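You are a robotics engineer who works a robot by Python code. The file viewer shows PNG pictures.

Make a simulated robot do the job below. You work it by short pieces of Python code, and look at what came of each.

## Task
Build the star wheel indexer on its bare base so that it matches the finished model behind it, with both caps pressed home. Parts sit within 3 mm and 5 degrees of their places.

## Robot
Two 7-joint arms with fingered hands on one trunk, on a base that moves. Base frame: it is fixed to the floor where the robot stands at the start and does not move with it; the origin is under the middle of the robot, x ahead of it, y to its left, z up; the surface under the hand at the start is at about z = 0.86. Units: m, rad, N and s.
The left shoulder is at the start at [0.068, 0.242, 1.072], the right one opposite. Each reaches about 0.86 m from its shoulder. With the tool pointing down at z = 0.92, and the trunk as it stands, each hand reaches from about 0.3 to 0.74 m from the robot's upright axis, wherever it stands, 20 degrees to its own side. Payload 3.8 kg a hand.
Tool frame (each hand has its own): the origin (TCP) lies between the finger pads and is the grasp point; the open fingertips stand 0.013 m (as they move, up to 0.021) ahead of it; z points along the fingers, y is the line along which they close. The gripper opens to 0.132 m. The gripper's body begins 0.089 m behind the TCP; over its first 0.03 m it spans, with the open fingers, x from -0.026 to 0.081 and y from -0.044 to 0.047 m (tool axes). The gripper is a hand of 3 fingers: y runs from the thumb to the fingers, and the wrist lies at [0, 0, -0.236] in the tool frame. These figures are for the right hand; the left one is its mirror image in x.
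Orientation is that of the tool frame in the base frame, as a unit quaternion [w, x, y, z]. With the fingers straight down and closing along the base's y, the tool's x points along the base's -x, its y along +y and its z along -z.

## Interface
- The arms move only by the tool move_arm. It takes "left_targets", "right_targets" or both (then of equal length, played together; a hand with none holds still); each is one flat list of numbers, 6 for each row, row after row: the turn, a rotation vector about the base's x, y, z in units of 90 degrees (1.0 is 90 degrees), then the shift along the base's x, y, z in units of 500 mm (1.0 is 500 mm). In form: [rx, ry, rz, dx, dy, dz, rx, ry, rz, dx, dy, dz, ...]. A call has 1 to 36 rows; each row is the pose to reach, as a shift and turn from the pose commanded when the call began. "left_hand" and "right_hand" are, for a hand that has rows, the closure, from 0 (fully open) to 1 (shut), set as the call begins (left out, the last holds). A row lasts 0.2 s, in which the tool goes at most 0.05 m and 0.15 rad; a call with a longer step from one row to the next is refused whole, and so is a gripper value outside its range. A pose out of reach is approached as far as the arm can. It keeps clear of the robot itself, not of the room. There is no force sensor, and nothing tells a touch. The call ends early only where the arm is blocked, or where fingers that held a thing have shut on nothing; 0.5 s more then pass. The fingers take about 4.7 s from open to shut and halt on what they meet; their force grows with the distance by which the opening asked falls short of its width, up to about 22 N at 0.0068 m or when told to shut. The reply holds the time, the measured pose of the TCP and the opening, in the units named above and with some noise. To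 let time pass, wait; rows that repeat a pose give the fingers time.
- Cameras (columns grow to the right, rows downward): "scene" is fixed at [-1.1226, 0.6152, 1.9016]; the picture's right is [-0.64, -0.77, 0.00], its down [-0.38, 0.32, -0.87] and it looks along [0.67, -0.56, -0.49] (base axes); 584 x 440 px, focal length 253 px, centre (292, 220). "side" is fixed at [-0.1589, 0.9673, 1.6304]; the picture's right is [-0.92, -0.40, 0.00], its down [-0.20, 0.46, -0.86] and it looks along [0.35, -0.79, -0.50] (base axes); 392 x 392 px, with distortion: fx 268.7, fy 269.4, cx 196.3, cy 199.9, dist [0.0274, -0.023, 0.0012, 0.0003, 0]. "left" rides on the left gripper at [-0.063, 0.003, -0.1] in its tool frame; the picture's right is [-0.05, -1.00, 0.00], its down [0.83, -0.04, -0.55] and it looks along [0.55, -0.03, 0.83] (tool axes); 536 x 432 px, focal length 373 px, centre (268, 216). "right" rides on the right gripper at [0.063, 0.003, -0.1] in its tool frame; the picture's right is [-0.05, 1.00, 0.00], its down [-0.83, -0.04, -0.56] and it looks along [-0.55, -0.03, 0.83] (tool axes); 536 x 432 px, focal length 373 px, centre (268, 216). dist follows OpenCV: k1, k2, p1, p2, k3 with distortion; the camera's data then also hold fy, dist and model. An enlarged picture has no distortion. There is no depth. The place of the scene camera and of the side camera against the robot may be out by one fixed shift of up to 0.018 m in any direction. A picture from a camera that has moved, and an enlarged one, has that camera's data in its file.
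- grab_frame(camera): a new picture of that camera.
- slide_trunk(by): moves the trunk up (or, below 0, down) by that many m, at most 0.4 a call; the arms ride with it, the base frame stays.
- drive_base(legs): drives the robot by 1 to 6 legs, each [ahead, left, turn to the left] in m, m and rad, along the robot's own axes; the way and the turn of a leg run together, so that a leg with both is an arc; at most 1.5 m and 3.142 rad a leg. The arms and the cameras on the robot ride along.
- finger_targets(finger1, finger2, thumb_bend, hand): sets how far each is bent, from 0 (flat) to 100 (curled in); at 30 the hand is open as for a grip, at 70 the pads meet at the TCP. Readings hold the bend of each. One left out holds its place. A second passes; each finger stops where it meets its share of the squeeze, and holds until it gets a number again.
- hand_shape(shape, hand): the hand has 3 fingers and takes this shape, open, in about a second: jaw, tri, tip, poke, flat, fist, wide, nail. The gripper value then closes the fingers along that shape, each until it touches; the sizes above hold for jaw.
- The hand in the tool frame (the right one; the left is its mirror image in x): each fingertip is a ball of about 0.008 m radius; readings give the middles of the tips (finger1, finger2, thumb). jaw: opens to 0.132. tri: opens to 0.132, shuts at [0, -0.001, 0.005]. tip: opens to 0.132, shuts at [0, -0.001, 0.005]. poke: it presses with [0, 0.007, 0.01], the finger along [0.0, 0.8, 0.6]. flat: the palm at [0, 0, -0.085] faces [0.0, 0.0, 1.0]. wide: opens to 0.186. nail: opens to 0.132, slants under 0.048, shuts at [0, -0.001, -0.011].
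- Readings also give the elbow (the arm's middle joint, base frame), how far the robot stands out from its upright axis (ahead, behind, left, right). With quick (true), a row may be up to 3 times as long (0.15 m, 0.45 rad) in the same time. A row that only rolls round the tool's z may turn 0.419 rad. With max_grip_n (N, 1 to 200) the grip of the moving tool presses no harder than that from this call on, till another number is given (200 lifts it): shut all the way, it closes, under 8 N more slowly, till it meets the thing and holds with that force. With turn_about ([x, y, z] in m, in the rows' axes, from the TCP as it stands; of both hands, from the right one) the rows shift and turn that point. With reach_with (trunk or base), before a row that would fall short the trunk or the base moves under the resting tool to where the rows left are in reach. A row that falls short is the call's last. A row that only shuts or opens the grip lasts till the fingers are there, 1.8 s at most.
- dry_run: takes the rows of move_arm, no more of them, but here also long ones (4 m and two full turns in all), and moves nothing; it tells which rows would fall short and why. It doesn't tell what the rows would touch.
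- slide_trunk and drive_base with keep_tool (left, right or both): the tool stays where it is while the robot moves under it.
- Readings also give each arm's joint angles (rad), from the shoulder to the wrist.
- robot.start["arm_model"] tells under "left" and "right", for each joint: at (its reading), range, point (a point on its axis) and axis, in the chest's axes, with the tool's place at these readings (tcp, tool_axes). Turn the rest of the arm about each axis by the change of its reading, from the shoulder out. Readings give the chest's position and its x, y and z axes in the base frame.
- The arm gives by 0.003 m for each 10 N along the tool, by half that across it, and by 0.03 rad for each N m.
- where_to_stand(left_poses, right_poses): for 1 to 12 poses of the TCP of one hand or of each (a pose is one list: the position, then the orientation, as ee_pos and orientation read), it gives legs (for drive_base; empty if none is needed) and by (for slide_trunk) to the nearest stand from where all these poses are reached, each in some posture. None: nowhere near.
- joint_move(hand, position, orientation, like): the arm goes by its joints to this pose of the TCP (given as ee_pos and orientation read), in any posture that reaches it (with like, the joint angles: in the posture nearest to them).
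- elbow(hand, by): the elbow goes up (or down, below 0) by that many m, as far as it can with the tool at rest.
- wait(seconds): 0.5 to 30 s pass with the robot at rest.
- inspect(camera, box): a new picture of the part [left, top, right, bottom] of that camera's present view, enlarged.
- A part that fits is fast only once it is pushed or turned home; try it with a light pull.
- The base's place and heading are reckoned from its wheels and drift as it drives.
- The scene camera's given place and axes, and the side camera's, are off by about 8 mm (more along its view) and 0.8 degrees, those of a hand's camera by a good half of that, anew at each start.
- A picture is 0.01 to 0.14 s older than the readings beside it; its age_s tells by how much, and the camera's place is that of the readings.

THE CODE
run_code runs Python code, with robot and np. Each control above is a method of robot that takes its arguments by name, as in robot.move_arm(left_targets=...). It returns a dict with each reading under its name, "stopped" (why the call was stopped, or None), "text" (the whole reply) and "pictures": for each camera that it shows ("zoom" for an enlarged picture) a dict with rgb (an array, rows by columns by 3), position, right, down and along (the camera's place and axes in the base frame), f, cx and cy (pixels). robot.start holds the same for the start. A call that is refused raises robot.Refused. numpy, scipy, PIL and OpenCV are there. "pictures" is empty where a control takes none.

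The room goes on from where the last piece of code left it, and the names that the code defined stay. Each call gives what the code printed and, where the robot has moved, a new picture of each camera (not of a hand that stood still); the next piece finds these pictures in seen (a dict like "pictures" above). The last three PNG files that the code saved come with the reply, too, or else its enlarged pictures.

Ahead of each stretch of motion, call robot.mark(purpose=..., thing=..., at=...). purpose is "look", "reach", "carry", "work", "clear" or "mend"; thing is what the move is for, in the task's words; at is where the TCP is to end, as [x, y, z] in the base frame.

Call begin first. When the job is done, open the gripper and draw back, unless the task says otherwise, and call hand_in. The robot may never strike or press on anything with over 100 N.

Request:
begin()

```text
The code runs in /workdir/runs/start0.
time_s: 0.0
left_ee_pos: [0.2539, 0.2726, 1.1712]
left_orientation: [0.0, -0.001, 1.0, 0.0]
left_opening: 0.1319
left_shape: jaw
left_bend: [30.0, 30.0, 30.0]
left_fingertips: [[-0.0119, 0.0739, 0.0054], [0.0118, 0.0739, 0.0056], [0.0001, -0.0747, 0.0036]]
left_joint angles: [0.572, 2.183, 0.838, 2.0, -0.553, 1.972, -0.51]
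left_elbow: [0.112, 0.4974, 1.268]
right_ee_pos: [0.4393, -0.0139, 1.096]
right_orientation: [-0.001, 0.0, 1.0, 0.0]
right_opening: 0.1319
right_shape: jaw
right_bend: [30.0, 30.0, 30.0]
right_fingertips: [[0.0127, 0.0746, 0.0048], [-0.0117, 0.0737, 0.005], [-0.0004, -0.0747, 0.0033]]
right_joint angles: [2.239, 0.714, -0.935, 1.576, 1.888, -2.011, -0.082]
right_elbow: [0.3891, -0.2738, 1.1972]
trunk travel left (down, up): [-0.383, 0.099]
robot x, y, heading: [-0.0021, -0.0022, 0.001]
stands out: [0.486, 0.28, 0.57, 0.346]
chest position: [0.0392, -0.0014, 1.0826]
chest axes: [[0.8993, 0.0, -0.4373], [0.0, 1.0, 0.0], [0.4373, 0.0, 0.8993]]
at 0 s; pictures: scene, right, left, side
```

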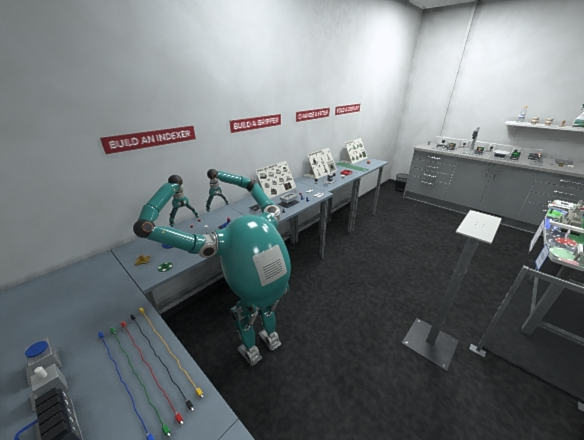

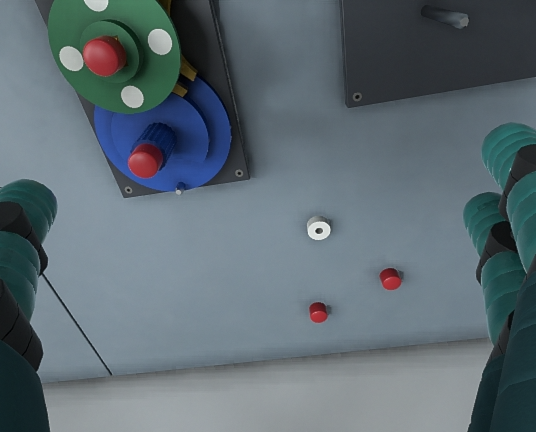

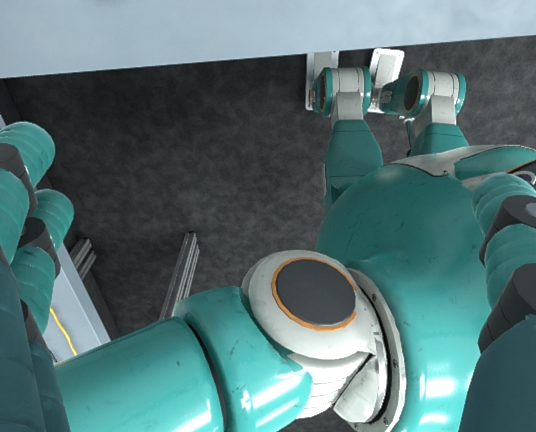

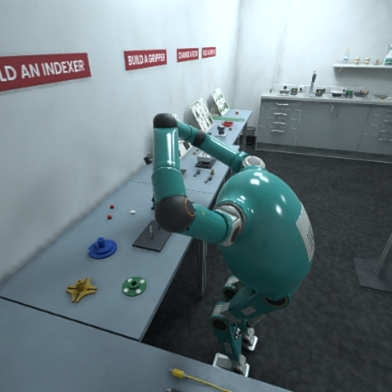

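```python
from PIL import Image
import json
print(robot.start.keys())
for k,v in robot.start['pictures'].items():
    print(k,{a:(b if a!='rgb' else b.shape) for a,b in v.items()})
print(robot.start['arm_model'])
r=robot.inspect(camera='side',box=[50,180,190,320])
print(r['text']); print({a:(b if a!='rgb' else b.shape) for a,b in r['pictures']['zoom'].items()})
z_side=r['pictures']['zoom']
r=robot.inspect(camera='scene',box=[120,170,280,290])
z_scene=r['pictures']['zoom']
r=robot.inspect(camera='right',box=[30,0,270,210])
```

```text
dict_keys(['stopped', 'text', 'time_s', 'left_ee_pos', 'left_orientation', 'left_opening', 'left_shape', 'left_bend', 'left_fingertips', 'left_joint angles', 'left_elbow', 'right_ee_pos', 'right_orientation', 'right_opening', 'right_shape', 'right_bend', 'right_fingertips', 'right_joint angles', 'right_elbow', 'trunk travel left (down, up)', 'robot x, y, heading', 'stands out', 'chest position', 'chest axes', 'pictures', 'arm_model'])
scene {'position': array([-1.1226,  0.6152,  1.9016]), 'right': array([-0.6404, -0.768 ,  0.    ]), 'down': array([-0.3779,  0.3151, -0.8706]), 'along': array([ 0.6687, -0.5575, -0.492 ]), 'f': 253.4, 'cx': 292.0, 'cy': 220.0, 'age_s': 0.115, 'rgb': (440, 584, 3)}
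right {'position': array([ 0.3757, -0.0115,  1.1981]), 'right': array([5.390e-02, 9.986e-01, 6.000e-04]), 'down': array([ 0.8301, -0.0451,  0.5558]), 'along': array([ 0.555 , -0.0294, -0.8313]), 'f': 372.7, 'cx': 268.0, 'cy': 216.0, 'age_s': 0.122, 'rgb': (432, 536, 3)}
left {'position': array([0.3156, 0.2758, 1.272 ]), 'right': array([ 5.240e-02, -9.986e-01,  7.000e-04]), 'down': array([-0.8308, -0.0433,  0.5549]), 'along': array([-0.5541, -0.0297, -0.8319]), 'f': 372.7, 'cx': 268.0, 'cy': 216.0, 'age_s': 0.119, 'rgb': (432, 536, 3)}
side {'position': array([-0.1589,  0.9673,  1.6304]), 'right': array([-0.9168, -0.3994,  0.    ]), 'down': array([-0.2005,  0.4601, -0.8649]), 'along': array([ 0.3455, -0.7929, -0.5019]), 'f': 268.7, 'cx': 196.3, 'cy': 199.9, 'fy': 269.4, 'dist': array([ 0.0274, -0.023 ,  0.0012,  0.0003,  0.    ]), 'model': 'radial', 'age_s': 0.113, 'rgb': (392, 392, 3)}
{'left': {'at': [0.57247, 2.18358, 0.83723, 2.00067, -0.55379, 1.97292, -0.50981], 'range': [[-1.15192, 2.96706], [-0.40143, 2.56563], [-2.56563, 2.56563], [0.03491, 2.51327], [-2.86234, 2.86234], [-2.00713, 2.00713], [-3.00197, 3.00197]], 'point': [[0.02, 0.1739, 0.0], [0.0311, 0.2419, 0.0031], [0.0149, 0.3225, 0.0542], [-0.0174, 0.4955, 0.1985], [0.0026, 0.4353, 0.2754], [0.0497, 0.2729, 0.3866], [0.0738, 0.2729, 0.3371]], 'axis': [[0.0, -0.9553, -0.2955], [0.8406, -0.1601, 0.5175], [0.1667, -0.8325, -0.5283], [0.9694, 0.2362, -0.0663], [-0.2331, 0.8025, -0.5493], [0.7843, 0.4891, 0.3817], [-0.4379, 0.0005, 0.899]], 'slides': [False, False, False, False, False, False, False], 'tcp': [0.1532, 0.2728, 0.1741], 'tool_axes': [[-0.899, -0.0013, -0.4379], [-0.0009, 1.0, -0.001], [0.4379, -0.0005, -0.899]]}, 'right': {'at': [2.23926, 0.71471, -0.93462, 1.57586, 1.88845, -2.0101, -0.08273], 'range':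 [[-1.15192, 2.96706], [-0.40143, 2.56563], [-2.56563, 2.56563], [0.03491, 2.51327], [-2.86234, 2.86234], [-2.00713, 2.00713], [-3.00197, 3.00197]], 'point': [[0.02, -0.1739, 0.0], [0.036, -0.2332, 0.0316], [0.1055, -0.2542, 0.0955], [0.2642, -0.2766, 0.2571], [0.2742, -0.197, 0.3164], [0.2505, -0.0145, 0.4006], [0.2745, -0.0145, 0.3512]], 'axis': [[0.0, -0.9553, 0.2955], [0.6198, -0.2319, -0.7497], [0.7182, -0.2172, 0.661], [-0.6864, -0.3768, 0.622], [-0.1175, 0.9016, 0.4164], [0.8961, -0.0844, 0.4357], [0.4373, 0.0006, -0.8993]], 'slides': [False, False, False, False, False, False, False], 'tcp': [0.3538, -0.0144, 0.1881], 'tool_axes': [[-0.8993, 0.0018, -0.4373], [0.0014, 1.0, 0.0014], [0.4373, 0.0006, -0.8993]]}}
2.82 times; it has an f, cx and cy of its own
{'position': array([-0.1589,  0.9673,  1.6304]), 'right': array([-0.9168, -0.3994,  0.    ]), 'down': array([-0.2005,  0.4601, -0.8649]), 'along': array([ 0.3455, -0.7929, -0.5019]), 'f': 756.7, 'cx': 409.7, 'cy': 56.2, 'age_s': 0.113, 'rgb': (392, 392, 3)}
at 0 s; pictures: 002_zoom.png, 003_zoom.png, 004_zoom.png
```

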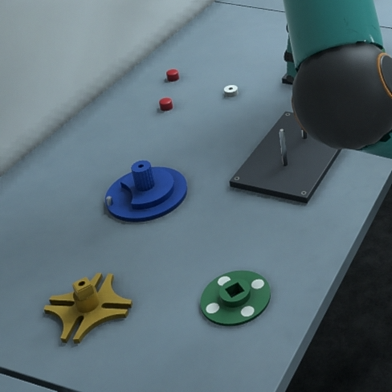

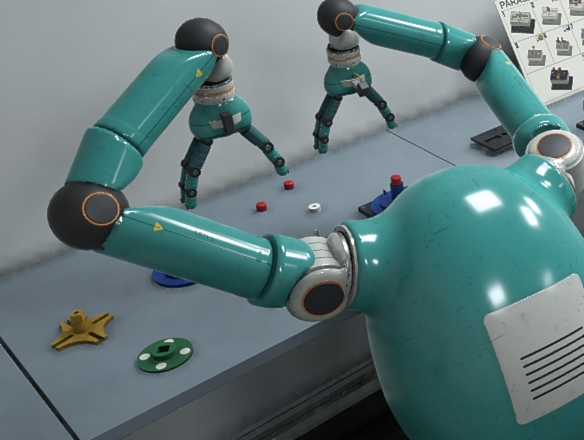

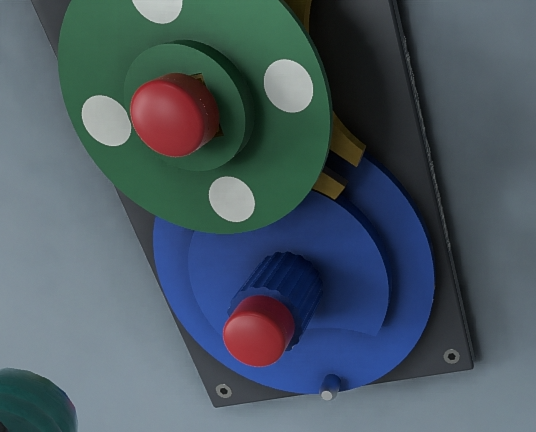

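```python
def zoom(cam,box):
    return robot.inspect(camera=cam,box=[int(b) for b in box])['pictures']['zoom']
def sheet(ims,name,cols=3,scale=1):
    ims=[Image.fromarray(np.asarray(i).astype('uint8')) for i in ims]
    if scale!=1: ims=[i.resize((int(i.width*scale),int(i.height*scale)),Image.LANCZOS) for i in ims]
    w=max(i.width for i in ims);h=max(i.height for i in ims)
    rows=(len(ims)+cols-1)//cols
    S=Image.new('RGB',(w*min(cols,len(ims)),h*rows))
    for n,i in enumerate(ims): S.paste(i,((n%cols)*w,(n//cols)*h))
    S.save(name)
Z={}
Z['s_star']=zoom('side',[58,266,106,314])
Z['s_dial']=zoom('side',[112,264,158,310])
Z['s_drv']=zoom('side',[80,224,126,270])
Z['s_base']=zoom('side',[126,208,176,258])
Z['s_small']=zoom('side',[100,190,146,236])
sheet([Z[k]['rgb'] for k in Z],'a.png',scale=1.3)
Z['c_star']=zoom('scene',[126,246,182,288])
Z['c_model']=zoom('scene',[185,205,245,250])
sheet([Z[k]['rgb'] for k in ['c_star','c_model']],'b.png',scale=1.3)
Z['r_1']=zoom('right',[40,0,210,137])
Z['r_2']=zoom('right',[85,65,255,202])
Z['r_3']=zoom('right',[280,205,430,326])
Z['r_4']=zoom('right',[336,0,536,161])
sheet([Z[k]['rgb'] for k in ['r_1','r_2','r_3','r_4']],'c.png',cols=2,scale=1.4)
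```

```text
at 0 s; pictures: a.png, b.png, c.png
```

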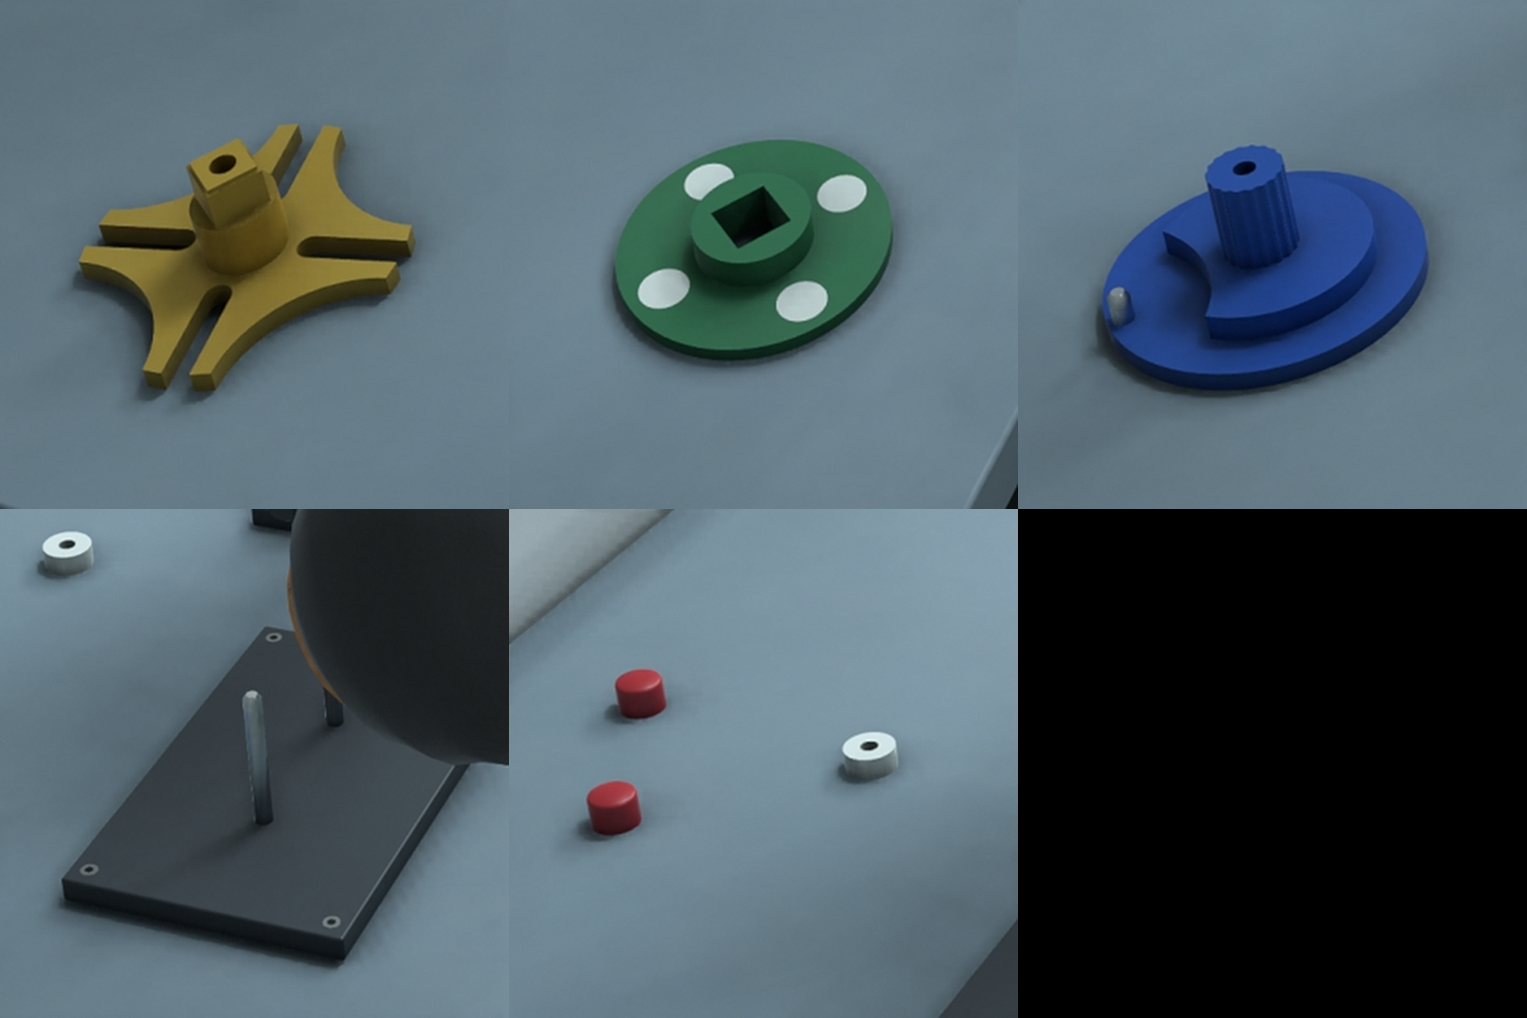

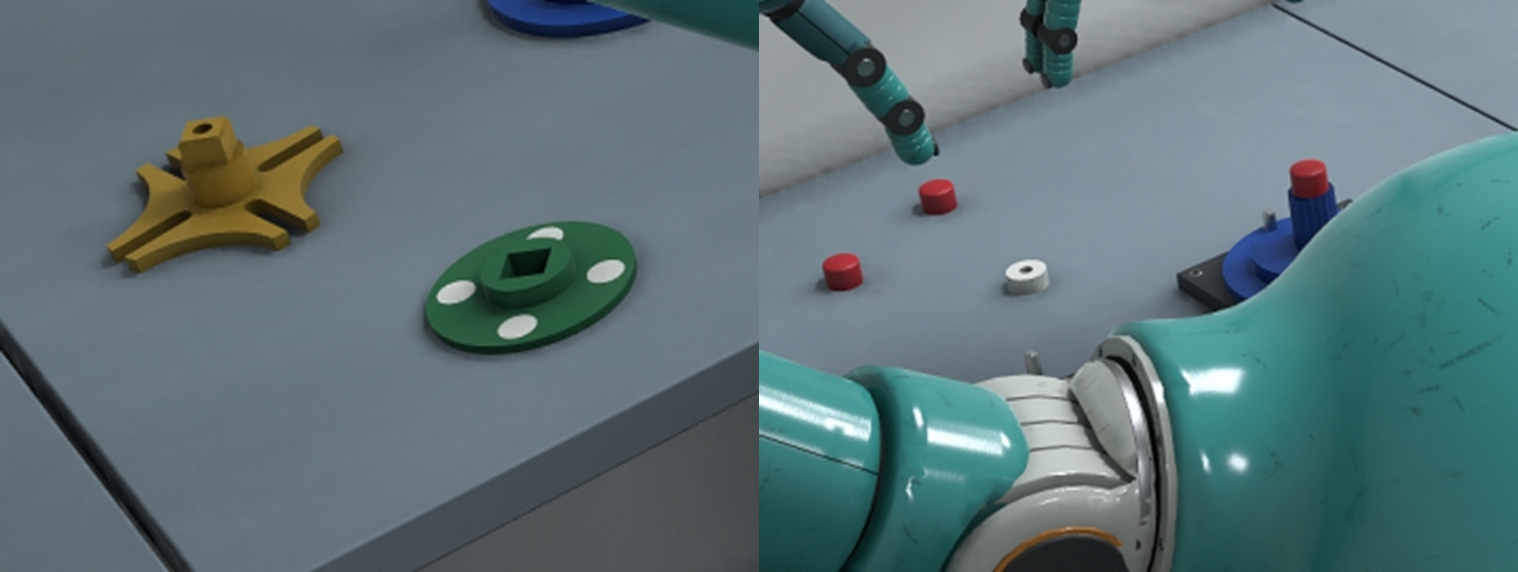

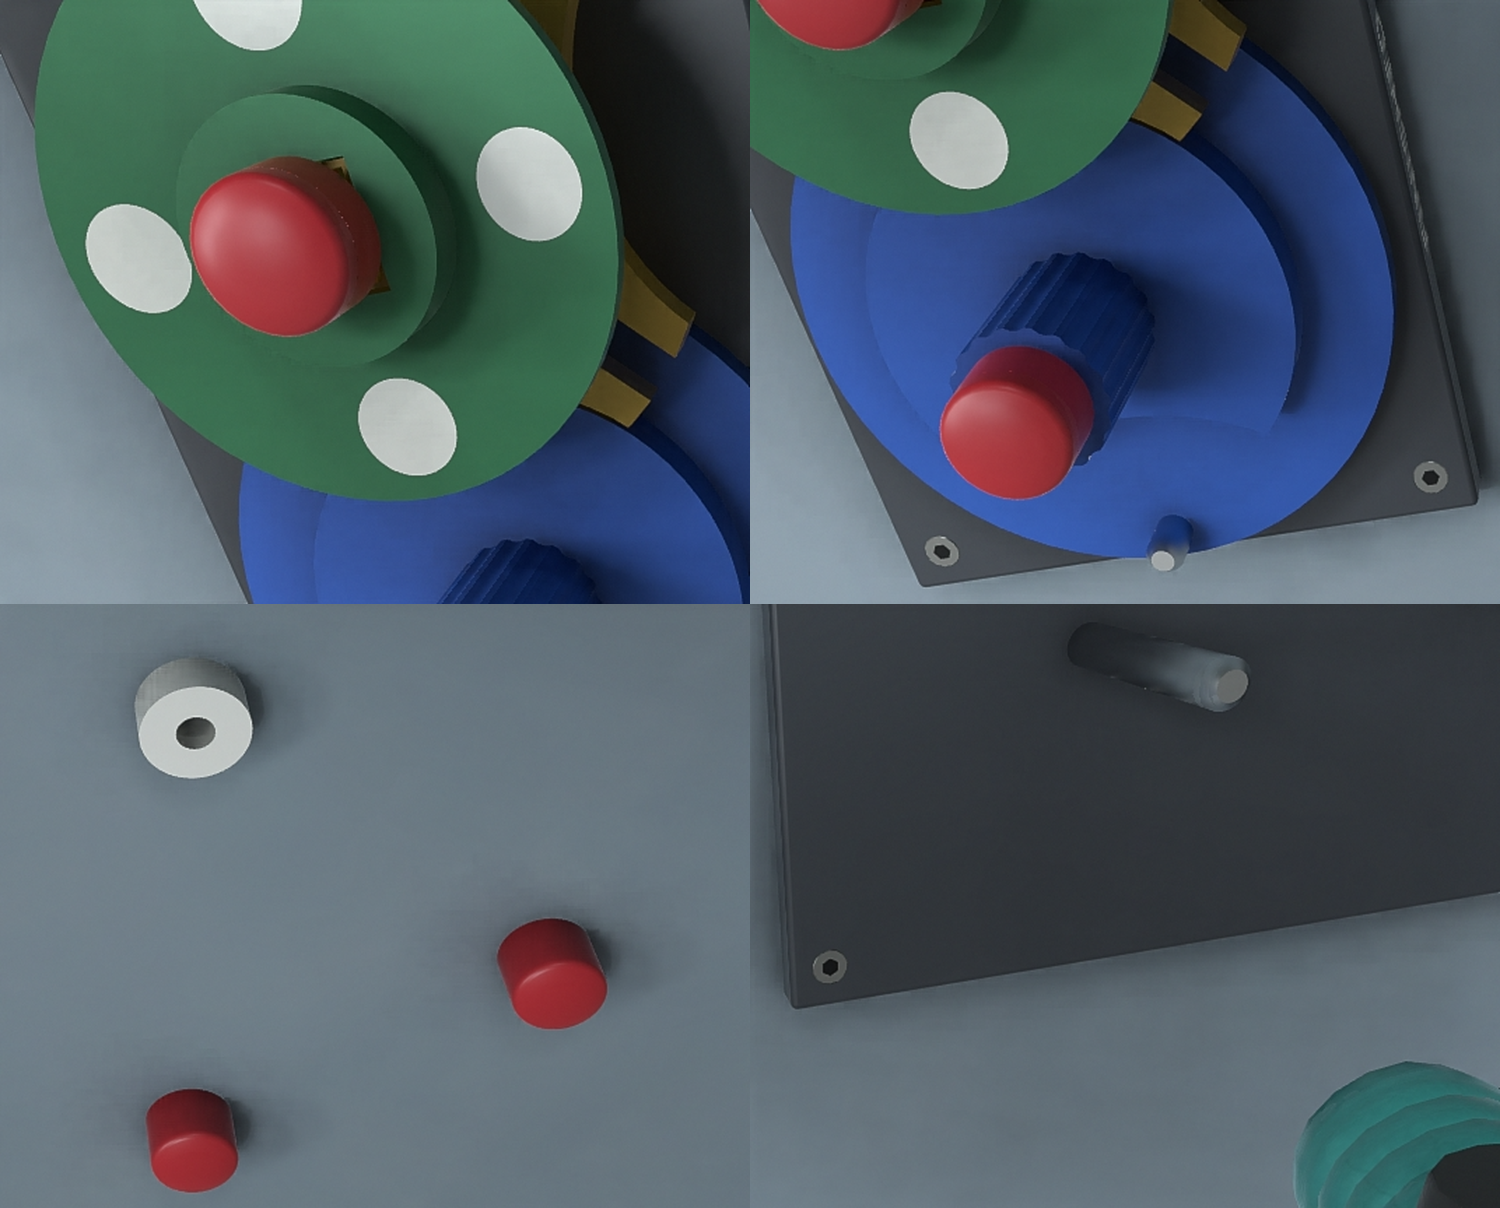

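```python
import cv2
from scipy.spatial.transform import Rotation as Rot
np.set_printoptions(precision=4,suppress=True,linewidth=160)
def ray(p,u,v):
    d=p['along']+p['right']*(u-p['cx'])/p['f']+p['down']*(v-p['cy'])/p.get('fy',p['f'])
    return np.array(p['position'],float),d/np.linalg.norm(d)
def onz(p,u,v,z):
    o,d=ray(p,u,v); return o+d*(z-o[2])/d[2]
def proj(p,X):
    X=np.asarray(X,float)-p['position']
    w=X@p['along']
    return np.stack([p['cx']+p['f']*(X@p['right'])/w,p['cy']+p.get('fy',p['f'])*(X@p['down'])/w],-1)
def tri(*obs):
    A=np.zeros((3,3));b=np.zeros(3);R=[]
    for p,u,v in obs:
        o,d=ray(p,u,v);M=np.eye(3)-np.outer(d,d);A+=M;b+=M@o;R.append((M,o))
    X=np.linalg.solve(A,b)
    return X,[round(float(np.linalg.norm(M@(X-o))),4) for M,o in R]
def A(k,u,v):
    n=['s_star','s_dial','s_drv','s_base','s_small'].index(k)
    return Z[k],(u-(n%3)*509)/1.3,(v-(n//3)*509)/1.3
def B(k,u,v):
    n=['c_star','c_model'].index(k)
    return Z[k],(u-n*759)/1.3,v/1.3
def C(k,u,v):
    n=['r_1','r_2','r_3','r_4'].index(k)
    return Z[k],(u-(n%2)*750)/1.4,(v-(n//2)*604)/1.4
print('spacer',tri(A('s_small',870,745),B('c_model',1026,269),C('r_3',195,733)))
print('capA',tri(A('s_small',640,680),B('c_model',937,187),C('r_3',195,1163)))
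print('capB',tri(A('s_small',612,793),B('c_model',842,263),C('r_3',559,994)))
print('star top',tri(A('s_star',222,164),B('c_star',203,128)))
print('dial top',tri(A('s_dial',751,217),B('c_star',526,264)))
print('screw',tri(A('s_base',274,637),C('r_4',830,967)))
print('model cap',tri(B('c_model',1308,167),C('r_2',1007,440)))
print('model screw',tri(B('c_model',1196,273),C('r_2',1430,477)))
print('post',tri(B('c_model',1031,353),C('r_4',1232,686)))
for z in (0.87,):
  for nm,o in [('s1',A('s_base',274,637)),('s2',A('s_base',89,870)),('s3',A('s_base',331,922)),('p1',A('s_base',264,820)),('p2',A('s_base',335,722)),
     ('r s1',C('r_4',830,967)),('r p2',C('r_4',1092,645)),('m s1',C('r_2',1430,477)),('m s2',C('r_2',942,551))]:
    print(nm,onz(*o,z))
print('drv',onz(*A('s_drv',1244,168),0.90))
```

```text
spacer (array([0.606 , 0.0349, 0.8877]), [0.0035, 0.009, 0.0061])
capA (array([0.734 , 0.0376, 0.8916]), [0.0043, 0.0098, 0.0067])
capB (array([0.6851, 0.1191, 0.8886]), [0.0051, 0.0093, 0.0058])
star top (array([0.4707, 0.5244, 0.9249]), [0.003, 0.003])
dial top (array([0.3144, 0.4343, 0.8939]), [0.0016, 0.0016])
screw (array([0.4688, 0.0578, 0.8852]), [0.0006, 0.0006])
model cap (array([ 0.4853, -0.0988,  0.9641]), [0.0047, 0.0047])
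model screw (array([ 0.5375, -0.0415,  0.8857]), [0.0062, 0.0062])
post (array([0.4123, 0.1097, 0.9476]), [0.0051, 0.0051])
s1 [0.4809 0.0393 0.87  ]
s2 [0.4608 0.2237 0.87  ]
s3 [0.3475 0.2116 0.87  ]
p1 [0.4098 0.1639 0.87  ]
p2 [0.4181 0.0879 0.87  ]
r s1 [0.474  0.0614 0.87  ]
r p2 [0.4107 0.1102 0.87  ]
m s1 [ 0.5425 -0.0488  0.87  ]
m s2 [ 0.5553 -0.1623  0.87  ]
drv [0.589  0.2871 0.9   ]
at 0 s; pictures: none, as the robot has not moved
```

```python
import time
t=time.time()
for i in range(5):
    r=robot.grab_frame(camera='right')
    p=r['pictures']['right']
    print(p['position'],p['along'],p['right'])
print(r.keys(), r['text'], time.time()-t)
qd=[0,0,1,0]
for nm,P in dict(spacer=[0.606,0.03,0.88],capA=[0.74,0.03,0.88],capB=[0.69,0.115,0.88],drv=[0.58,0.30,0.9],star=[0.47,0.53,0.89],dial=[0.314,0.44,0.88],p1=[0.403,0.186,0.9],p2=[0.411,0.11,0.9]).items():
    for h in ('left','right'):
        try:
            r=robot.where_to_stand(**{h+'_poses':[P+qd]})
            print(nm,h,r['text'])
        except Exception as e: print(nm,h,e)
```

```text
[ 0.3757 -0.0115  1.1981] [ 0.555  -0.0294 -0.8313] [0.0539 0.9986 0.0006]
[ 0.3757 -0.0115  1.1981] [ 0.555  -0.0294 -0.8313] [0.0539 0.9986 0.0006]
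[ 0.3757 -0.0115  1.1981] [ 0.555  -0.0294 -0.8313] [0.0539 0.9986 0.0006]
[ 0.3757 -0.0115  1.1981] [ 0.555  -0.0294 -0.8313] [0.0539 0.9986 0.0006]
[ 0.3757 -0.0115  1.1981] [ 0.555  -0.0294 -0.8313] [0.0539 0.9986 0.0006]
dict_keys(['stopped', 'text', 'taken', 'pictures']) taken 1.5569825172424316
spacer left legs: [[0.075, -0.075, 0.0]]
by: 0.0
spacer right legs: [[0.075, 0.075, 0.0]]
by: 0.0
capA left legs: [[0.075, -0.075, 0.0], [0.0, 0.0, -0.524]]
by: 0.0
capA right legs: [[0.075, 0.075, 0.0], [0.0, 0.0, 0.524]]
by: 0.0
capB left legs: [[0.075, 0.0, 0.0], [0.0, 0.0, -0.262]]
by: 0.0
capB right legs: [[0.075, 0.15, 0.0], [0.0, 0.0, 0.262]]
by: 0.0
drv left legs: [[0.075, 0.0, 0.0]]
by: 0.0
drv right legs: [[0.075, 0.3, 0.0]]
by: 0.0
star left legs: []
by: 0.0
star right legs: [[0.075, 0.3, 0.0], [0.0, 0.0, 0.262]]
by: 0.0
dial left legs: []
by: 0.0
dial right legs: [[0.075, 0.225, 0.0]]
by: 0.0
p1 left legs: []
by: 0.0
p1 right legs: [[0.075, 0.0, 0.0]]
by: 0.0
p2 left legs: []
by: 0.0
p2 right legs: []
by: 0.0
at 0 s; pictures: scene, side
```

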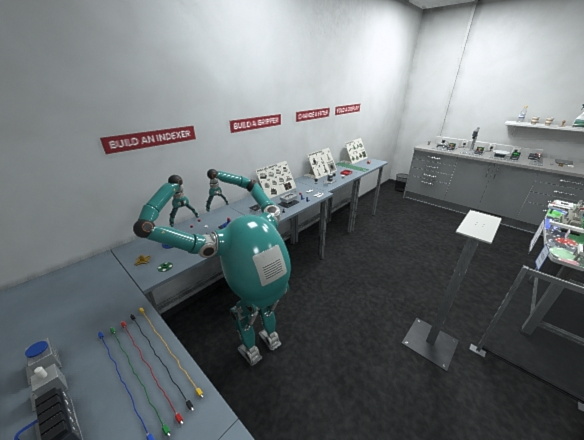

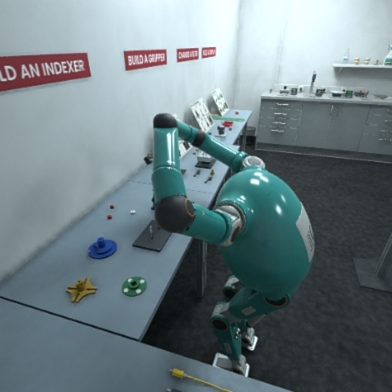

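```python
def q2R(q): return Rot.from_quat([q[1],q[2],q[3],q[0]])
def R2q(R):
    q=R.as_quat(); return [float(q[3]),float(q[0]),float(q[1]),float(q[2])]
RD=q2R([0,0,1,0])
def Ry(deg): return Rot.from_euler('z',deg,degrees=True)*RD
S=robot.start
cmd={'left':[np.array(S['left_ee_pos']),RD],'right':[np.array(S['right_ee_pos']),RD]}
def row(h,P,R):
    return list((R*cmd[h][1].inv()).as_rotvec()/(np.pi/2))+list((np.array(P)-cmd[h][0])/0.5)
pts=dict(spacer=[0.606,0.03,0.88],capA=[0.74,0.03,0.88],capB=[0.69,0.115,0.88],drv=[0.58,0.30,0.9],star=[0.47,0.53,0.89],dial=[0.314,0.44,0.88],p1=[0.403,0.186,0.9],p2=[0.411,0.11,0.9])
for nm,P in pts.items():
    for h,yaws in (('left',(0,-90,-170,90)),('right',(0,))):
        if h=='right' and nm in('star','dial','drv'): continue
        for y in yaws:
            try:
                r=robot.dry_run(**{h+'_targets':row(h,P,Ry(y))})
                print(nm,h,y,r['text'])
            except Exception as e: print(nm,h,e)
```

```text
ould fall short: row 1 (row 1: joint 2 at its end (1 is at the shoulder); short by 0.262 m and 0.0 rad; another posture of the arm reaches the last pose; with reach_with the robot looks for a place from which the rows are in reach)
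left fingertips at the last pose, as now bent (base frame): [[0.701, 0.189, 0.876], [0.677, 0.189, 0.876], [0.689, 0.04, 0.877]]
capB left -90 left hand would fall short: row 1 (row 1: joint 2 at its end (1 is at the shoulder); short by 0.261 m and 0.75 rad; another posture of the arm reaches the last pose; with reach_with the robot looks for a place from which the rows are in reach)
left fingertips at the last pose, as now bent (base frame): [[0.763, 0.103, 0.876], [0.763, 0.127, 0.876], [0.614, 0.115, 0.877]]
capB left -170 left hand would fall short: row 1 (row 1: joint 2 at its end (1 is at the shoulder); short by 0.257 m and 1.379 rad; another posture of the arm reaches the last pose; with reach_with the robot looks for a place from which the rows are in reach)
left fingertips at the last pose, as now bent (base frame): [[0.69, 0.04, 0.876], [0.714, 0.044, 0.876], [0.676, 0.189, 0.877]]
capB left 90 left hand would fall short: row 1 (row 1: joint 2 at its end (1 is at the shoulder); short by 0.262 m and 0.75 rad; another posture of the arm reaches the last pose; with reach_with the robot looks for a place from which the rows are in reach)
left fingertips at the last pose, as now bent (base frame): [[0.615, 0.127, 0.876], [0.615, 0.103, 0.876], [0.764, 0.115, 0.877]]
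capB right 0 right hand would fall short: row 1 (row 1: the arm is stretched; short by 0.1 m and 0.0 rad; no clear posture reaches the last pose from here; it does with the base 0.2 m ahead and 0.0 to the left; with reach_with the robot looks for a place from which the rows are in reach)
right fingertips at the last pose, as now bent (base frame): [[0.678, 0.189, 0.876], [0.702, 0.189, 0.876], [0.69, 0.04, 0.877]]
drv left 0 left hand would fall short: row 1 (row 1: joint 2 at its end (1 is at the shoulder); short by 0.009 m and 0.0 rad; another posture of the arm reaches the last pose; with reach_with the robot looks for a place from which the rows are in reach)
left fingertips at the last pose, as now bent (base frame): [[0.591, 0.374, 0.896], [0.567, 0.374, 0.896], [0.579, 0.225, 0.897]]
drv left -90 left hand would fall short: row 1 (row 1: joint 1, 2 at its end (1 is at the shoulder); short by 0.011 m and 0.035 rad; another posture of the arm reaches the last pose; with reach_with the robot looks for a place from which the rows are in reach)
left fingertips at the last pose, as now bent (base frame): [[0.653, 0.288, 0.896], [0.653, 0.312, 0.896], [0.504, 0.3, 0.897]]
drv left -170 left hand would fall short: row 1 (row 1: joint 1, 7 at its end (1 is at the shoulder); short by 0.111 m and 0.768 rad; another posture of the arm reaches the last pose; with reach_with the robot looks for a place from which the rows are in reach)
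left fingertips at the last pose, as now bent (base frame): [[0.58, 0.225, 0.896], [0.604, 0.229, 0.896], [0.566, 0.374, 0.897]]
drv left 90 left hand would fall short: row 1 (row 1: joint 2 at its end (1 is at the shoulder); short by 0.012 m and 0.052 rad; another posture of the arm reaches the last pose; with reach_with the robot looks for a place from which the rows are in reach)
left fingertips at the last pose, as now bent (base frame): [[0.505, 0.312, 0.896], [0.505, 0.288, 0.896], [0.654, 0.3, 0.897]]
star left 0 every row is in reach
left fingertips at the last pose, as now bent (base frame): [[0.481, 0.604, 0.886], [0.457, 0.604, 0.886], [0.469, 0.455, 0.887]]
star left -90 every row is in reach
left fingertips at the last pose, as now bent (base frame): [[0.543, 0.518, 0.886], [0.543, 0.542, 0.886], [0.394, 0.53, 0.887]]
star left -170 left hand would fall short: row 1 (row 1: joint 6, 7 at its end (1 is at the shoulder); short by 0.147 m and 0.995 rad; another posture of the arm reaches the last pose; with reach_with the robot looks for a place from which the rows are in reach)
left fingertips at the last pose, as now bent (base frame): [[0.47, 0.455, 0.886], [0.494, 0.459, 0.886], [0.456, 0.604, 0.887]]
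star left 90 every row is in reach
left fingertips at the last pose, as now bent (base frame): [[0.395, 0.542, 0.886], [0.395, 0.518, 0.886], [0.544, 0.53, 0.887]]
dial left 0 every row is in reach
left fingertips at the last pose, as now bent (base frame): [[0.325, 0.514, 0.876], [0.301, 0.514, 0.876], [0.313, 0.365, 0.877]]
dial left -90 every row is in reach
left fingertips at the last pose, as now bent (base frame): [[0.387, 0.428, 0.876], [0.387, 0.452, 0.876], [0.238, 0.44, 0.877]]
dial left -170 left hand would fall short: row 1 (row 1: joint 6, 7 at its end (1 is at the shoulder); short by 0.085 m and 0.75 rad; another posture of the arm reaches the last pose; with reach_with the robot looks for a place from which the rows are in reach)
left fingertips at the last pose, as now bent (base frame): [[0.314, 0.365, 0.876], [0.338, 0.369, 0.876], [0.3, 0.514, 0.877]]
dial left 90 every row is in reach
left fingertips at the last pose, as now bent (base frame): [[0.239, 0.452, 0.876], [0.239, 0.428, 0.876], [0.388, 0.44, 0.877]]
p1 left 0 every row is in reach
left fingertips at the last pose, as now bent (base frame): [[0.414, 0.26, 0.896], [0.39, 0.26, 0.896], [0.402, 0.111, 0.897]]
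p1 left -90 every row is in reach
left fingertips at the last pose, as now bent (base frame): [[0.476, 0.174, 0.896], [0.476, 0.198, 0.896], [0.327, 0.186, 0.897]]
p1 left -170 left hand would fall short: row 1 (row 1: joint 1, 7 at its end (1 is at the shoulder); short by 0.03 m and 0.262 rad; another posture of the arm reaches the last pose; with reach_with the robot looks for a place from which the rows are in reach)
left fingertips at the last pose, as now bent (base frame): [[0.403, 0.111, 0.896], [0.427, 0.115, 0.896], [0.389, 0.26, 0.897]]
p1 left 90 every row is in reach
left fingertips at the last pose, as now bent (base frame): [[0.328, 0.198, 0.896], [0.328, 0.174, 0.896], [0.477, 0.186, 0.897]]
p1 right 0 every row is in reach
right fingertips at the last pose, as now bent (base frame): [[0.391, 0.26, 0.896], [0.415, 0.26, 0.896], [0.403, 0.111, 0.897]]
p2 left 0 left hand would fall short: row 1 (row 1: joint 2 at its end (1 is at the shoulder); short by 0.052 m and 0.0 rad; another posture of the arm reaches the last pose; with reach_with the robot looks for a place from which the rows are in reach)
left fingertips at the last pose, as now bent (base frame): [[0.422, 0.184, 0.896], [0.398, 0.184, 0.896], [0.41, 0.035, 0.897]]
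p2 left -90 left hand would fall short: row 1 (row 1: joint 2 at its end (1 is at the shoulder); short by 0.049 m and 0.209 rad; another posture of the arm reaches the last pose; with reach_with the robot looks for a place from which the rows are in reach)
left fingertips at the last pose, as now bent (base frame): [[0.484, 0.098, 0.896], [0.484, 0.122, 0.896], [0.335, 0.11, 0.897]]
p2 left -170 left hand would fall short: row 1 (row 1: joint 2 at its end (1 is at the shoulder); short by 0.047 m and 0.401 rad; another posture of the arm reaches the last pose; with reach_with the robot looks for a place from which the rows are in reach)
left fingertips at the last pose, as now bent (base frame): [[0.411, 0.035, 0.896], [0.435, 0.039, 0.896], [0.397, 0.184, 0.897]]
p2 left 90 left hand would fall short: row 1 (row 1: joint 2 at its end (1 is at the shoulder); short by 0.05 m and 0.209 rad; another posture of the arm reaches the last pose; with reach_with the robot looks for a place from which the rows are in reach)
left fingertips at the last pose, as now bent (base frame): [[0.336, 0.122, 0.896], [0.336, 0.098, 0.896], [0.485, 0.11, 0.897]]
p2 right 0 every row is in reach
right fingertips at the last pose, as now bent (base frame): [[0.399, 0.184, 0.896], [0.423, 0.184, 0.896], [0.411, 0.035, 0.897]]
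at 0 s; pictures: scene, side
```

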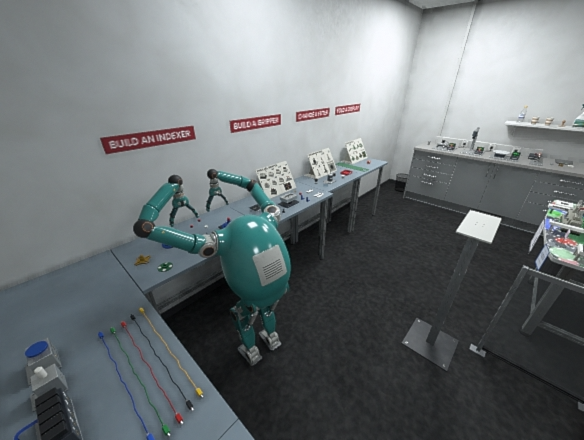

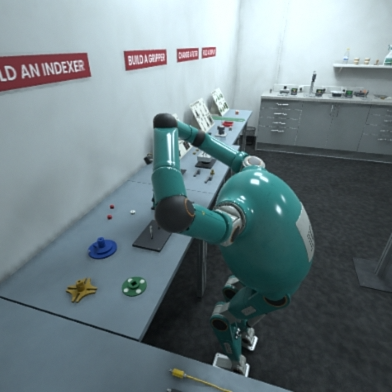

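```python
from scipy.optimize import least_squares
AM=robot.start['arm_model']
def fk(h,q,chest=None):
    m=AM[h]; cp,ca=chest if chest is not None else (np.array(S['chest position']),np.array(S['chest axes']))
    R=np.eye(3);t=np.zeros(3);pts=[]
    for i in range(7):
        p=np.array(m['point'][i]);a=np.array(m['axis'][i]);a=a/np.linalg.norm(a)
        pts.append(cp+ca.T@(R@p+t))
        Ri=Rot.from_rotvec(a*(q[i]-m['at'][i])).as_matrix()
        t=t+R@(p-Ri@p);R=R@Ri
    return cp+ca.T@(R@np.array(m['tcp'])+t), ca.T@R@np.array(m['tool_axes']).T, pts
for h in('left','right'):
    P,R_,pp=fk(h,S[h+'_joint angles']);print(P,S[h+'_ee_pos'],pp[3],S[h+'_elbow']);print(R_)
def ik_best(h,P,R,q0,shift=(0,0,0),w=0.02):
    rg=np.array(AM[h]['range']);chest=(np.array(S['chest position'])+shift,np.array(S['chest axes']))
    def f(q):
        p,r,_=fk(h,q,chest)
        mg=np.minimum(q-rg[:,0],rg[:,1]-q)
        return np.r_[(p-P)*30,Rot.from_matrix(r@R.as_matrix().T).as_rotvec()*10,np.maximum(0,0.6-mg)**2*0.5,(q-q0)*0.003]
    s=least_squares(f,np.clip(q0,rg[:,0]+1e-3,rg[:,1]-1e-3),bounds=(rg[:,0],rg[:,1]))
    p,r,pp=fk(h,s.x,chest)
    return s.x,np.linalg.norm(p-P),np.min(np.minimum(s.x-rg[:,0],rg[:,1]-s.x)),pp[3]
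for shift in ((0,0,0),(0.085,-0.05,0)):
  print(shift)
  for nm,P in pts.items():
    for dz in (0,0.09):
        q,e,mg,el=ik_best('left',np.array(P)+[0,0,dz],Ry(-90),np.array([2.0,1.0,-0.9,1.5,-1.0,1.6,0.5]),shift)
        print(nm,dz,q.round(2),round(e,4),round(mg,2),el.round(2))
pl=S['pictures']['left']
print('edge',onz(pl,0,77,0.86),onz(pl,535,36,0.86))
pr=S['pictures']['right']
print('wall',onz(pr,45,381,0.86),onz(pr,490,339,0.86))
print('feet',onz(pl,388,50,0.03))
```

```text
[0.2531 0.2711 1.1723] [0.2539, 0.2726, 1.1712] [0.1104 0.4942 1.2686] [0.112, 0.4974, 1.268]
[[-1.     -0.0007  0.0007]
 [-0.0008  1.     -0.0028]
 [-0.0007 -0.0028 -1.    ]]
[ 0.4396 -0.0158  1.0967] [0.4393, -0.0139, 1.096] [ 0.3893 -0.2778  1.1981] [0.3891, -0.2738, 1.1972]
[[-1.      0.0022 -0.0001]
 [ 0.0021  1.     -0.0009]
 [ 0.0001 -0.0009 -1.    ]]
(0, 0, 0)
spacer 0 [ 2.16  0.61 -1.59  1.11 -1.29  1.44 -2.22] 0.0 0.57 [0.4  0.25 1.15]
spacer 0.09 [ 2.41  0.61 -1.83  1.03 -0.99  1.47 -2.33] 0.0 0.54 [0.38 0.23 1.22]
capA 0 [ 2.12  0.25 -1.54  0.2  -1.33  1.49 -2.74] 0.0415 0.16 [0.4  0.14 1.1 ]
capA 0.09 [ 2.25  0.28 -1.57  0.2  -1.27  1.6  -2.74] 0.0475 0.16 [0.39 0.14 1.15]
capB 0 [ 2.07  0.49 -1.46  0.49 -1.4   1.57 -2.7 ] 0.0002 0.31 [0.41 0.22 1.11]
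capB 0.09 [ 2.24  0.44 -1.62  0.3  -1.23  1.69 -2.8 ] 0.0025 0.2 [0.4  0.19 1.16]
drv 0 [ 2.02  1.28 -1.51  1.47 -1.35  1.49 -2.53] 0.0 0.47 [0.32 0.45 1.15]
drv 0.09 [ 2.35  1.28 -1.76  1.38 -1.17  1.56 -2.6 ] 0.0 0.4 [0.31 0.43 1.22]
star 0 [ 0.89  1.67 -0.33  1.51 -1.49  1.65 -2.98] 0.0004 0.02 [0.17 0.55 1.1 ]
star 0.09 [ 1.24  1.73 -0.52  1.44 -1.43  1.82 -3.  ] 0.0011 0.0 [0.18 0.54 1.14]
dial 0 [ 2.19  2.25 -1.83  2.29 -1.44  1.42 -2.68] 0.0001 0.22 [0.04 0.55 1.16]
dial 0.09 [ 2.07  2.25 -1.43  2.22 -1.21  1.64 -2.7 ] 0.0001 0.29 [0.03 0.54 1.18]
p1 0 [ 1.93  1.36 -1.27  2.24 -1.39  1.51 -1.82] 0.0001 0.27 [0.3  0.47 1.15]
p1 0.09 [ 2.44  1.41 -1.61  2.16 -1.12  1.5  -1.93] 0.0 0.36 [0.27 0.46 1.23]
p2 0 [ 2.08  1.12 -1.39  2.14 -1.38  1.47 -1.67] 0.0 0.37 [0.35 0.4  1.16]
p2 0.09 [ 2.42  1.17 -1.55  2.06 -1.11  1.47 -1.78] 0.0 0.46 [0.32 0.4  1.24]
(0.085, -0.05, 0)
spacer 0 [ 2.09  0.91 -1.5   1.66 -1.39  1.44 -1.95] 0.0 0.57 [0.47 0.29 1.15]
spacer 0.09 [ 2.39  0.94 -1.67  1.6  -1.14  1.45 -2.04] 0.0 0.56 [0.45 0.28 1.23]
capA 0 [ 2.14  0.59 -1.65  0.85 -1.23  1.46 -2.47] 0.0 0.54 [0.49 0.19 1.14]
capA 0.09 [ 2.35  0.57 -1.85  0.74 -0.99  1.55 -2.56] 0.0 0.44 [0.48 0.17 1.2 ]
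capB 0 [ 2.08  0.95 -1.56  1.33 -1.34  1.44 -2.34] 0.0 0.57 [0.46 0.31 1.15]
capB 0.09 [ 2.39  0.95 -1.84  1.26 -1.07  1.46 -2.44] 0.0 0.55 [0.45 0.29 1.23]
drv 0 [ 1.95  1.59 -1.46  1.82 -1.36  1.46 -2.49] 0.0 0.51 [0.33 0.46 1.16]
drv 0.09 [ 2.46  1.58 -1.84  1.74 -1.19  1.56 -2.55] 0.0 0.45 [0.32 0.44 1.22]
star 0 [ 2.74  2.15 -2.32  1.75 -1.53  1.55 -3.  ] 0.017 0.0 [0.17 0.5  1.13]
star 0.09 [ 2.88  2.14 -2.17  1.69 -1.5   1.83 -3.  ] 0.0199 0.0 [0.18 0.5  1.14]
dial 0 [ 1.92  2.57 -1.7   2.35 -1.39  1.35 -2.98] 0.001 0.0 [0.02 0.46 1.18]
dial 0.09 [ 2.25  2.57 -1.53  2.27 -1.27  1.8  -2.94] 0.001 0.0 [0.03 0.47 1.13]
p1 0 [ 1.23  1.41 -0.43  2.51 -1.36  1.81 -1.74] 0.0026 0.0 [0.33 0.47 1.06]
p1 0.09 [ 1.97  1.66 -0.96  2.44 -1.05  1.67 -1.83] 0.0003 0.07 [0.3  0.46 1.18]
p2 0 [ 1.79  1.28 -1.04  2.48 -1.38  1.61 -1.51] 0.0004 0.03 [0.4  0.41 1.12]
p2 0.09 [ 2.25  1.38 -1.24  2.39 -1.07  1.57 -1.61] 0.0002 0.12 [0.37 0.41 1.21]
edge [0.2038 0.5551 0.86  ] [0.2724 0.0044 0.86  ]
wall [ 0.8897 -0.385   0.86  ] [0.8253 0.276  0.86  ]
feet [ 0.1231 -0.1063  0.03  ]
at 0 s; pictures: none, as the robot has not moved
```

```python
from scipy import ndimage as ndi
V={}   # stored views
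def hires(cam,name=None,st=None):
    W,H={'left':(536,432),'right':(536,432),'side':(392,392),'scene':(584,440)}[cam]
    w,h=W//4,H//4
    img=np.zeros((H*4,W*4,3),np.uint8)
    for j in range(4):
        for i in range(4):
            z=zoom(cam,[i*w,j*h,(i+1)*w,(j+1)*h])
            img[j*H:(j+1)*H,i*W:(i+1)*W]=z['rgb']
            if i==0 and j==0: p=dict(z)
            else:
                assert abs(z['cx']+i*W-p['cx'])<0.3 and abs(z['cy']+j*H-p['cy'])<0.3,(z['cx'],z['cy'],p['cx'],p['cy'])
                if np.abs(z['position']-p['position']).max()>2e-4: print('moved',i,j,z['position']-p['position'])
    p['rgb']=img;p['cam']=cam;p['st']=st if st is not None else S
    if cam in cmd: p['cmd']=(cmd[cam][0].copy(),cmd[cam][1])
    if name: V[name]=p
    return p
def show(p,name,box=None,scale=None):
    im=Image.fromarray(p['rgb'] if isinstance(p,dict) else p)
    if box is not None: im=im.crop([int(b) for b in box])
    if scale: im=im.resize((int(im.width*scale),int(im.height*scale)),Image.LANCZOS)
    im.save(name)
t=time.time()
p=hires('right','r0');print(p['f'],p['cx'],p['cy'],time.time()-t)
show(p,'a.png',scale=0.5)
```

```text
1490.8 1072.0 864.0 5.715433835983276
at 0 s; pictures: a.png
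```

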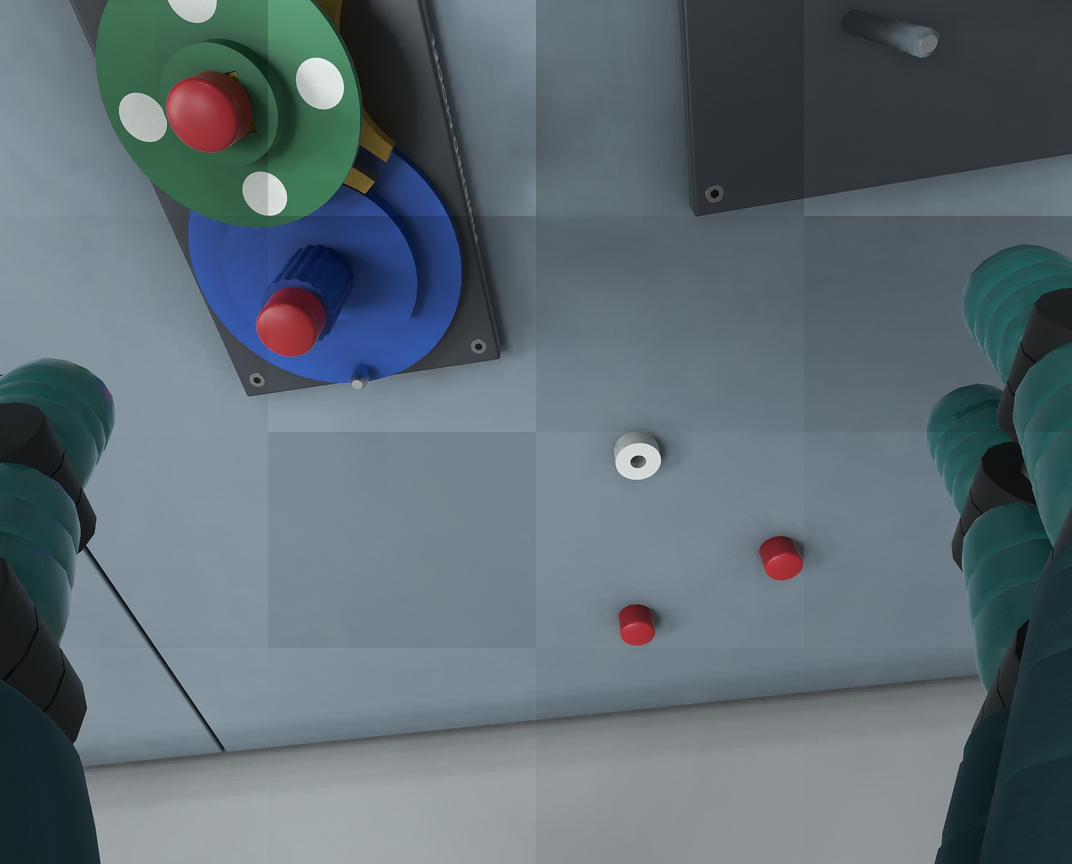

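```python
def hires(cam,name=None,st=None):
    W,H={'left':(536,432),'right':(536,432),'side':(392,392),'scene':(584,440)}[cam]
    w,h=W//4,H//4
    full=robot.grab_frame(camera=cam)['pictures'][cam]
    img=np.zeros((H*4,W*4,3),np.uint8)
    for j in range(4):
        for i in range(4):
            z=zoom(cam,[i*w,j*h,(i+1)*w,(j+1)*h])
            ref=full['rgb'][j*h:(j+1)*h,i*w:(i+1)*w].astype(float)
            sm=cv2.resize(z['rgb'].astype(np.uint8),(w,h),interpolation=cv2.INTER_AREA).astype(float)
            g=np.median(((ref+1)/(sm+1)).reshape(-1,3),axis=0)
            img[j*H:(j+1)*H,i*W:(i+1)*W]=np.clip(z['rgb']*g,0,255)
            if i==0 and j==0: p=dict(z)
            elif np.abs(z['position']-p['position']).max()>2e-4: print('moved',i,j,z['position']-p['position'])
    p['rgb']=img;p['cam']=cam;p['st']={k:v for k,v in S.items() if k!='pictures'}
    if cam in cmd: p['cmd']=(cmd[cam][0].copy(),cmd[cam][1])
    if name: V[name]=p
    return p
p=hires('right','r0')
print('drv side',onz(*A('s_drv',1244,168),0.915),onz(*A('s_drv',1121,322),0.878), onz(*A('s_drv',1262,248),0.886))
P=np.array([0.575,0.31,1.06])
q,e,mg,el=ik_best('left',P,Ry(45),np.array([2.0,1.0,-0.9,1.5,-1.0,1.6,0.5]))
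print(q,e,mg,el)
q0=np.array(S['left_joint angles'])
for s in np.linspace(0,1,9):
    a,b,c=fk('left',q0+s*(q-q0));print(a,b[:,2],c[3])
show(p,'a.png',scale=0.25)
```

```text
drv side [0.5736 0.3011 0.915 ] [0.5911 0.3579 0.878 ] [0.5638 0.31   0.886 ]
[ 2.5704  1.2459 -1.9459  1.2642 -1.0437  1.6429 -0.3411] 2.3349401707830645e-05 0.3641914315986694 [0.297  0.4141 1.2601]
[0.2531 0.2711 1.1723] [ 0.0007 -0.0028 -1.    ] [0.1104 0.4942 1.2686]
[0.2922 0.2999 1.1709] [ 0.0206 -0.1991 -0.9797] [0.1093 0.5182 1.2339]
[0.3359 0.322  1.1571] [ 0.0241 -0.361  -0.9322] [0.1253 0.5334 1.1998]
[0.3832 0.3295 1.1329] [ 0.0021 -0.4697 -0.8828] [0.1555 0.5376 1.1731]
[0.4306 0.3205 1.1032] [-0.0398 -0.5145 -0.8566] [0.1944 0.53   1.1594]
[0.4739 0.3013 1.0736] [-0.0836 -0.4897 -0.8678] [0.2349 0.5113 1.1621]
[0.5113 0.2845 1.0503] [-0.1044 -0.393  -0.9136] [0.2696 0.4837 1.1815]
[0.5447 0.2842 1.0415] [-0.0795 -0.2262 -0.9708] [0.292  0.4502 1.2156]
[0.575 0.31  1.06 ] [ 0. -0. -1.] [0.297  0.4141 1.2601]
at 0 s; pictures: a.png
```

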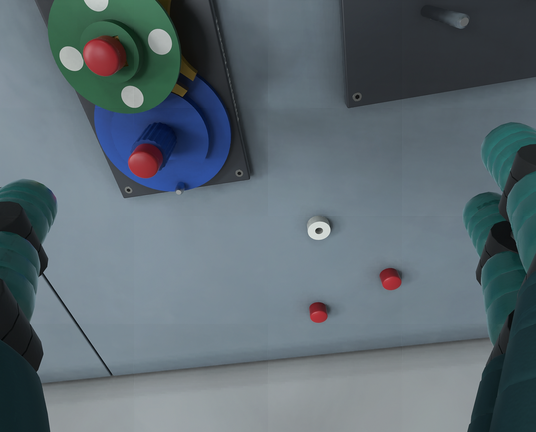

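```python
robot.mark(purpose='reach',thing='blue driver wheel',at=[0.575,0.31,1.06])
S=robot.joint_move(hand='left',position=[0.575,0.31,1.06],orientation=R2q(Ry(45)),like=[float(x) for x in q])
print(S['text'])
cmd['left']=[np.array([0.575,0.31,1.06]),Ry(45)]
p=hires('left','l1');show(p,'a.png',scale=0.7)
print({k:v for k,v in p.items() if k not in('rgb','st')})
pr=robot.grab_frame(camera='right')['pictures']['right'];print({k:v for k,v in pr.items() if k!='rgb'})
```

```text
time_s: 5.2
left_ee_pos: [0.5759, 0.3102, 1.0597]
left_orientation: [0.001, -0.381, 0.925, 0.001]
left_opening: 0.1319
left_shape: jaw
left_bend: [30.0, 30.0, 30.0]
left_fingertips: [[-0.0119, 0.0739, 0.0054], [0.0118, 0.0739, 0.0056], [0.0001, -0.0747, 0.0036]]
left_joint angles: [2.538, 1.25, -1.878, 1.262, -1.077, 1.672, -0.328]
left_elbow: [0.2993, 0.4189, 1.2518]
right_ee_pos: [0.4394, -0.014, 1.0962]
right_orientation: [-0.001, 0.0, 1.0, 0.0]
right_opening: 0.1319
right_shape: jaw
right_bend: [30.0, 30.0, 30.0]
right_fingertips: [[0.0127, 0.0746, 0.0048], [-0.0117, 0.0737, 0.005], [-0.0004, -0.0747, 0.0033]]
right_joint angles: [2.243, 0.714, -0.934, 1.574, 1.89, -2.012, -0.082]
right_elbow: [0.3884, -0.2765, 1.1954]
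trunk travel left (down, up): [-0.383, 0.099]
robot x, y, heading: [-0.0021, -0.0022, 0.001]
stands out: [0.642, 0.28, 0.493, 0.346]
chest position: [0.0386, -0.0005, 1.081]
chest axes: [[0.8985, 0.0, -0.4391], [0.0, 1.0, 0.0], [0.4391, 0.0, 0.8985]]
{'position': array([0.6191, 0.3562, 1.1616]), 'right': array([ 0.7409, -0.6716, -0.0017]), 'down': array([-0.5585, -0.6175,  0.5538]), 'along': array([-0.3731, -0.4093, -0.8327]), 'f': 1490.8, 'cx': 1072.0, 'cy': 864.0, 'age_s': 0.116, 'cam': 'left', 'cmd': (array([0.575, 0.31 , 1.06 ]), Rotation.from_matrix(array([[-0.7071, -0.7071,  0.    ],
                            [-0.7071,  0.7071,  0.    ],
                            [-0.    ,  0.    , -1.    ]])))}
{'position': array([ 0.3757, -0.0115,  1.1983]), 'right': array([0.0539, 0.9986, 0.0005]), 'down': array([ 0.8302, -0.045 ,  0.5557]), 'along': array([ 0.5549, -0.0296, -0.8314]), 'f': 372.7, 'cx': 268.0, 'cy': 216.0, 'age_s': 0.119}
at 5 s; pictures: scene, left, side, a.png
```

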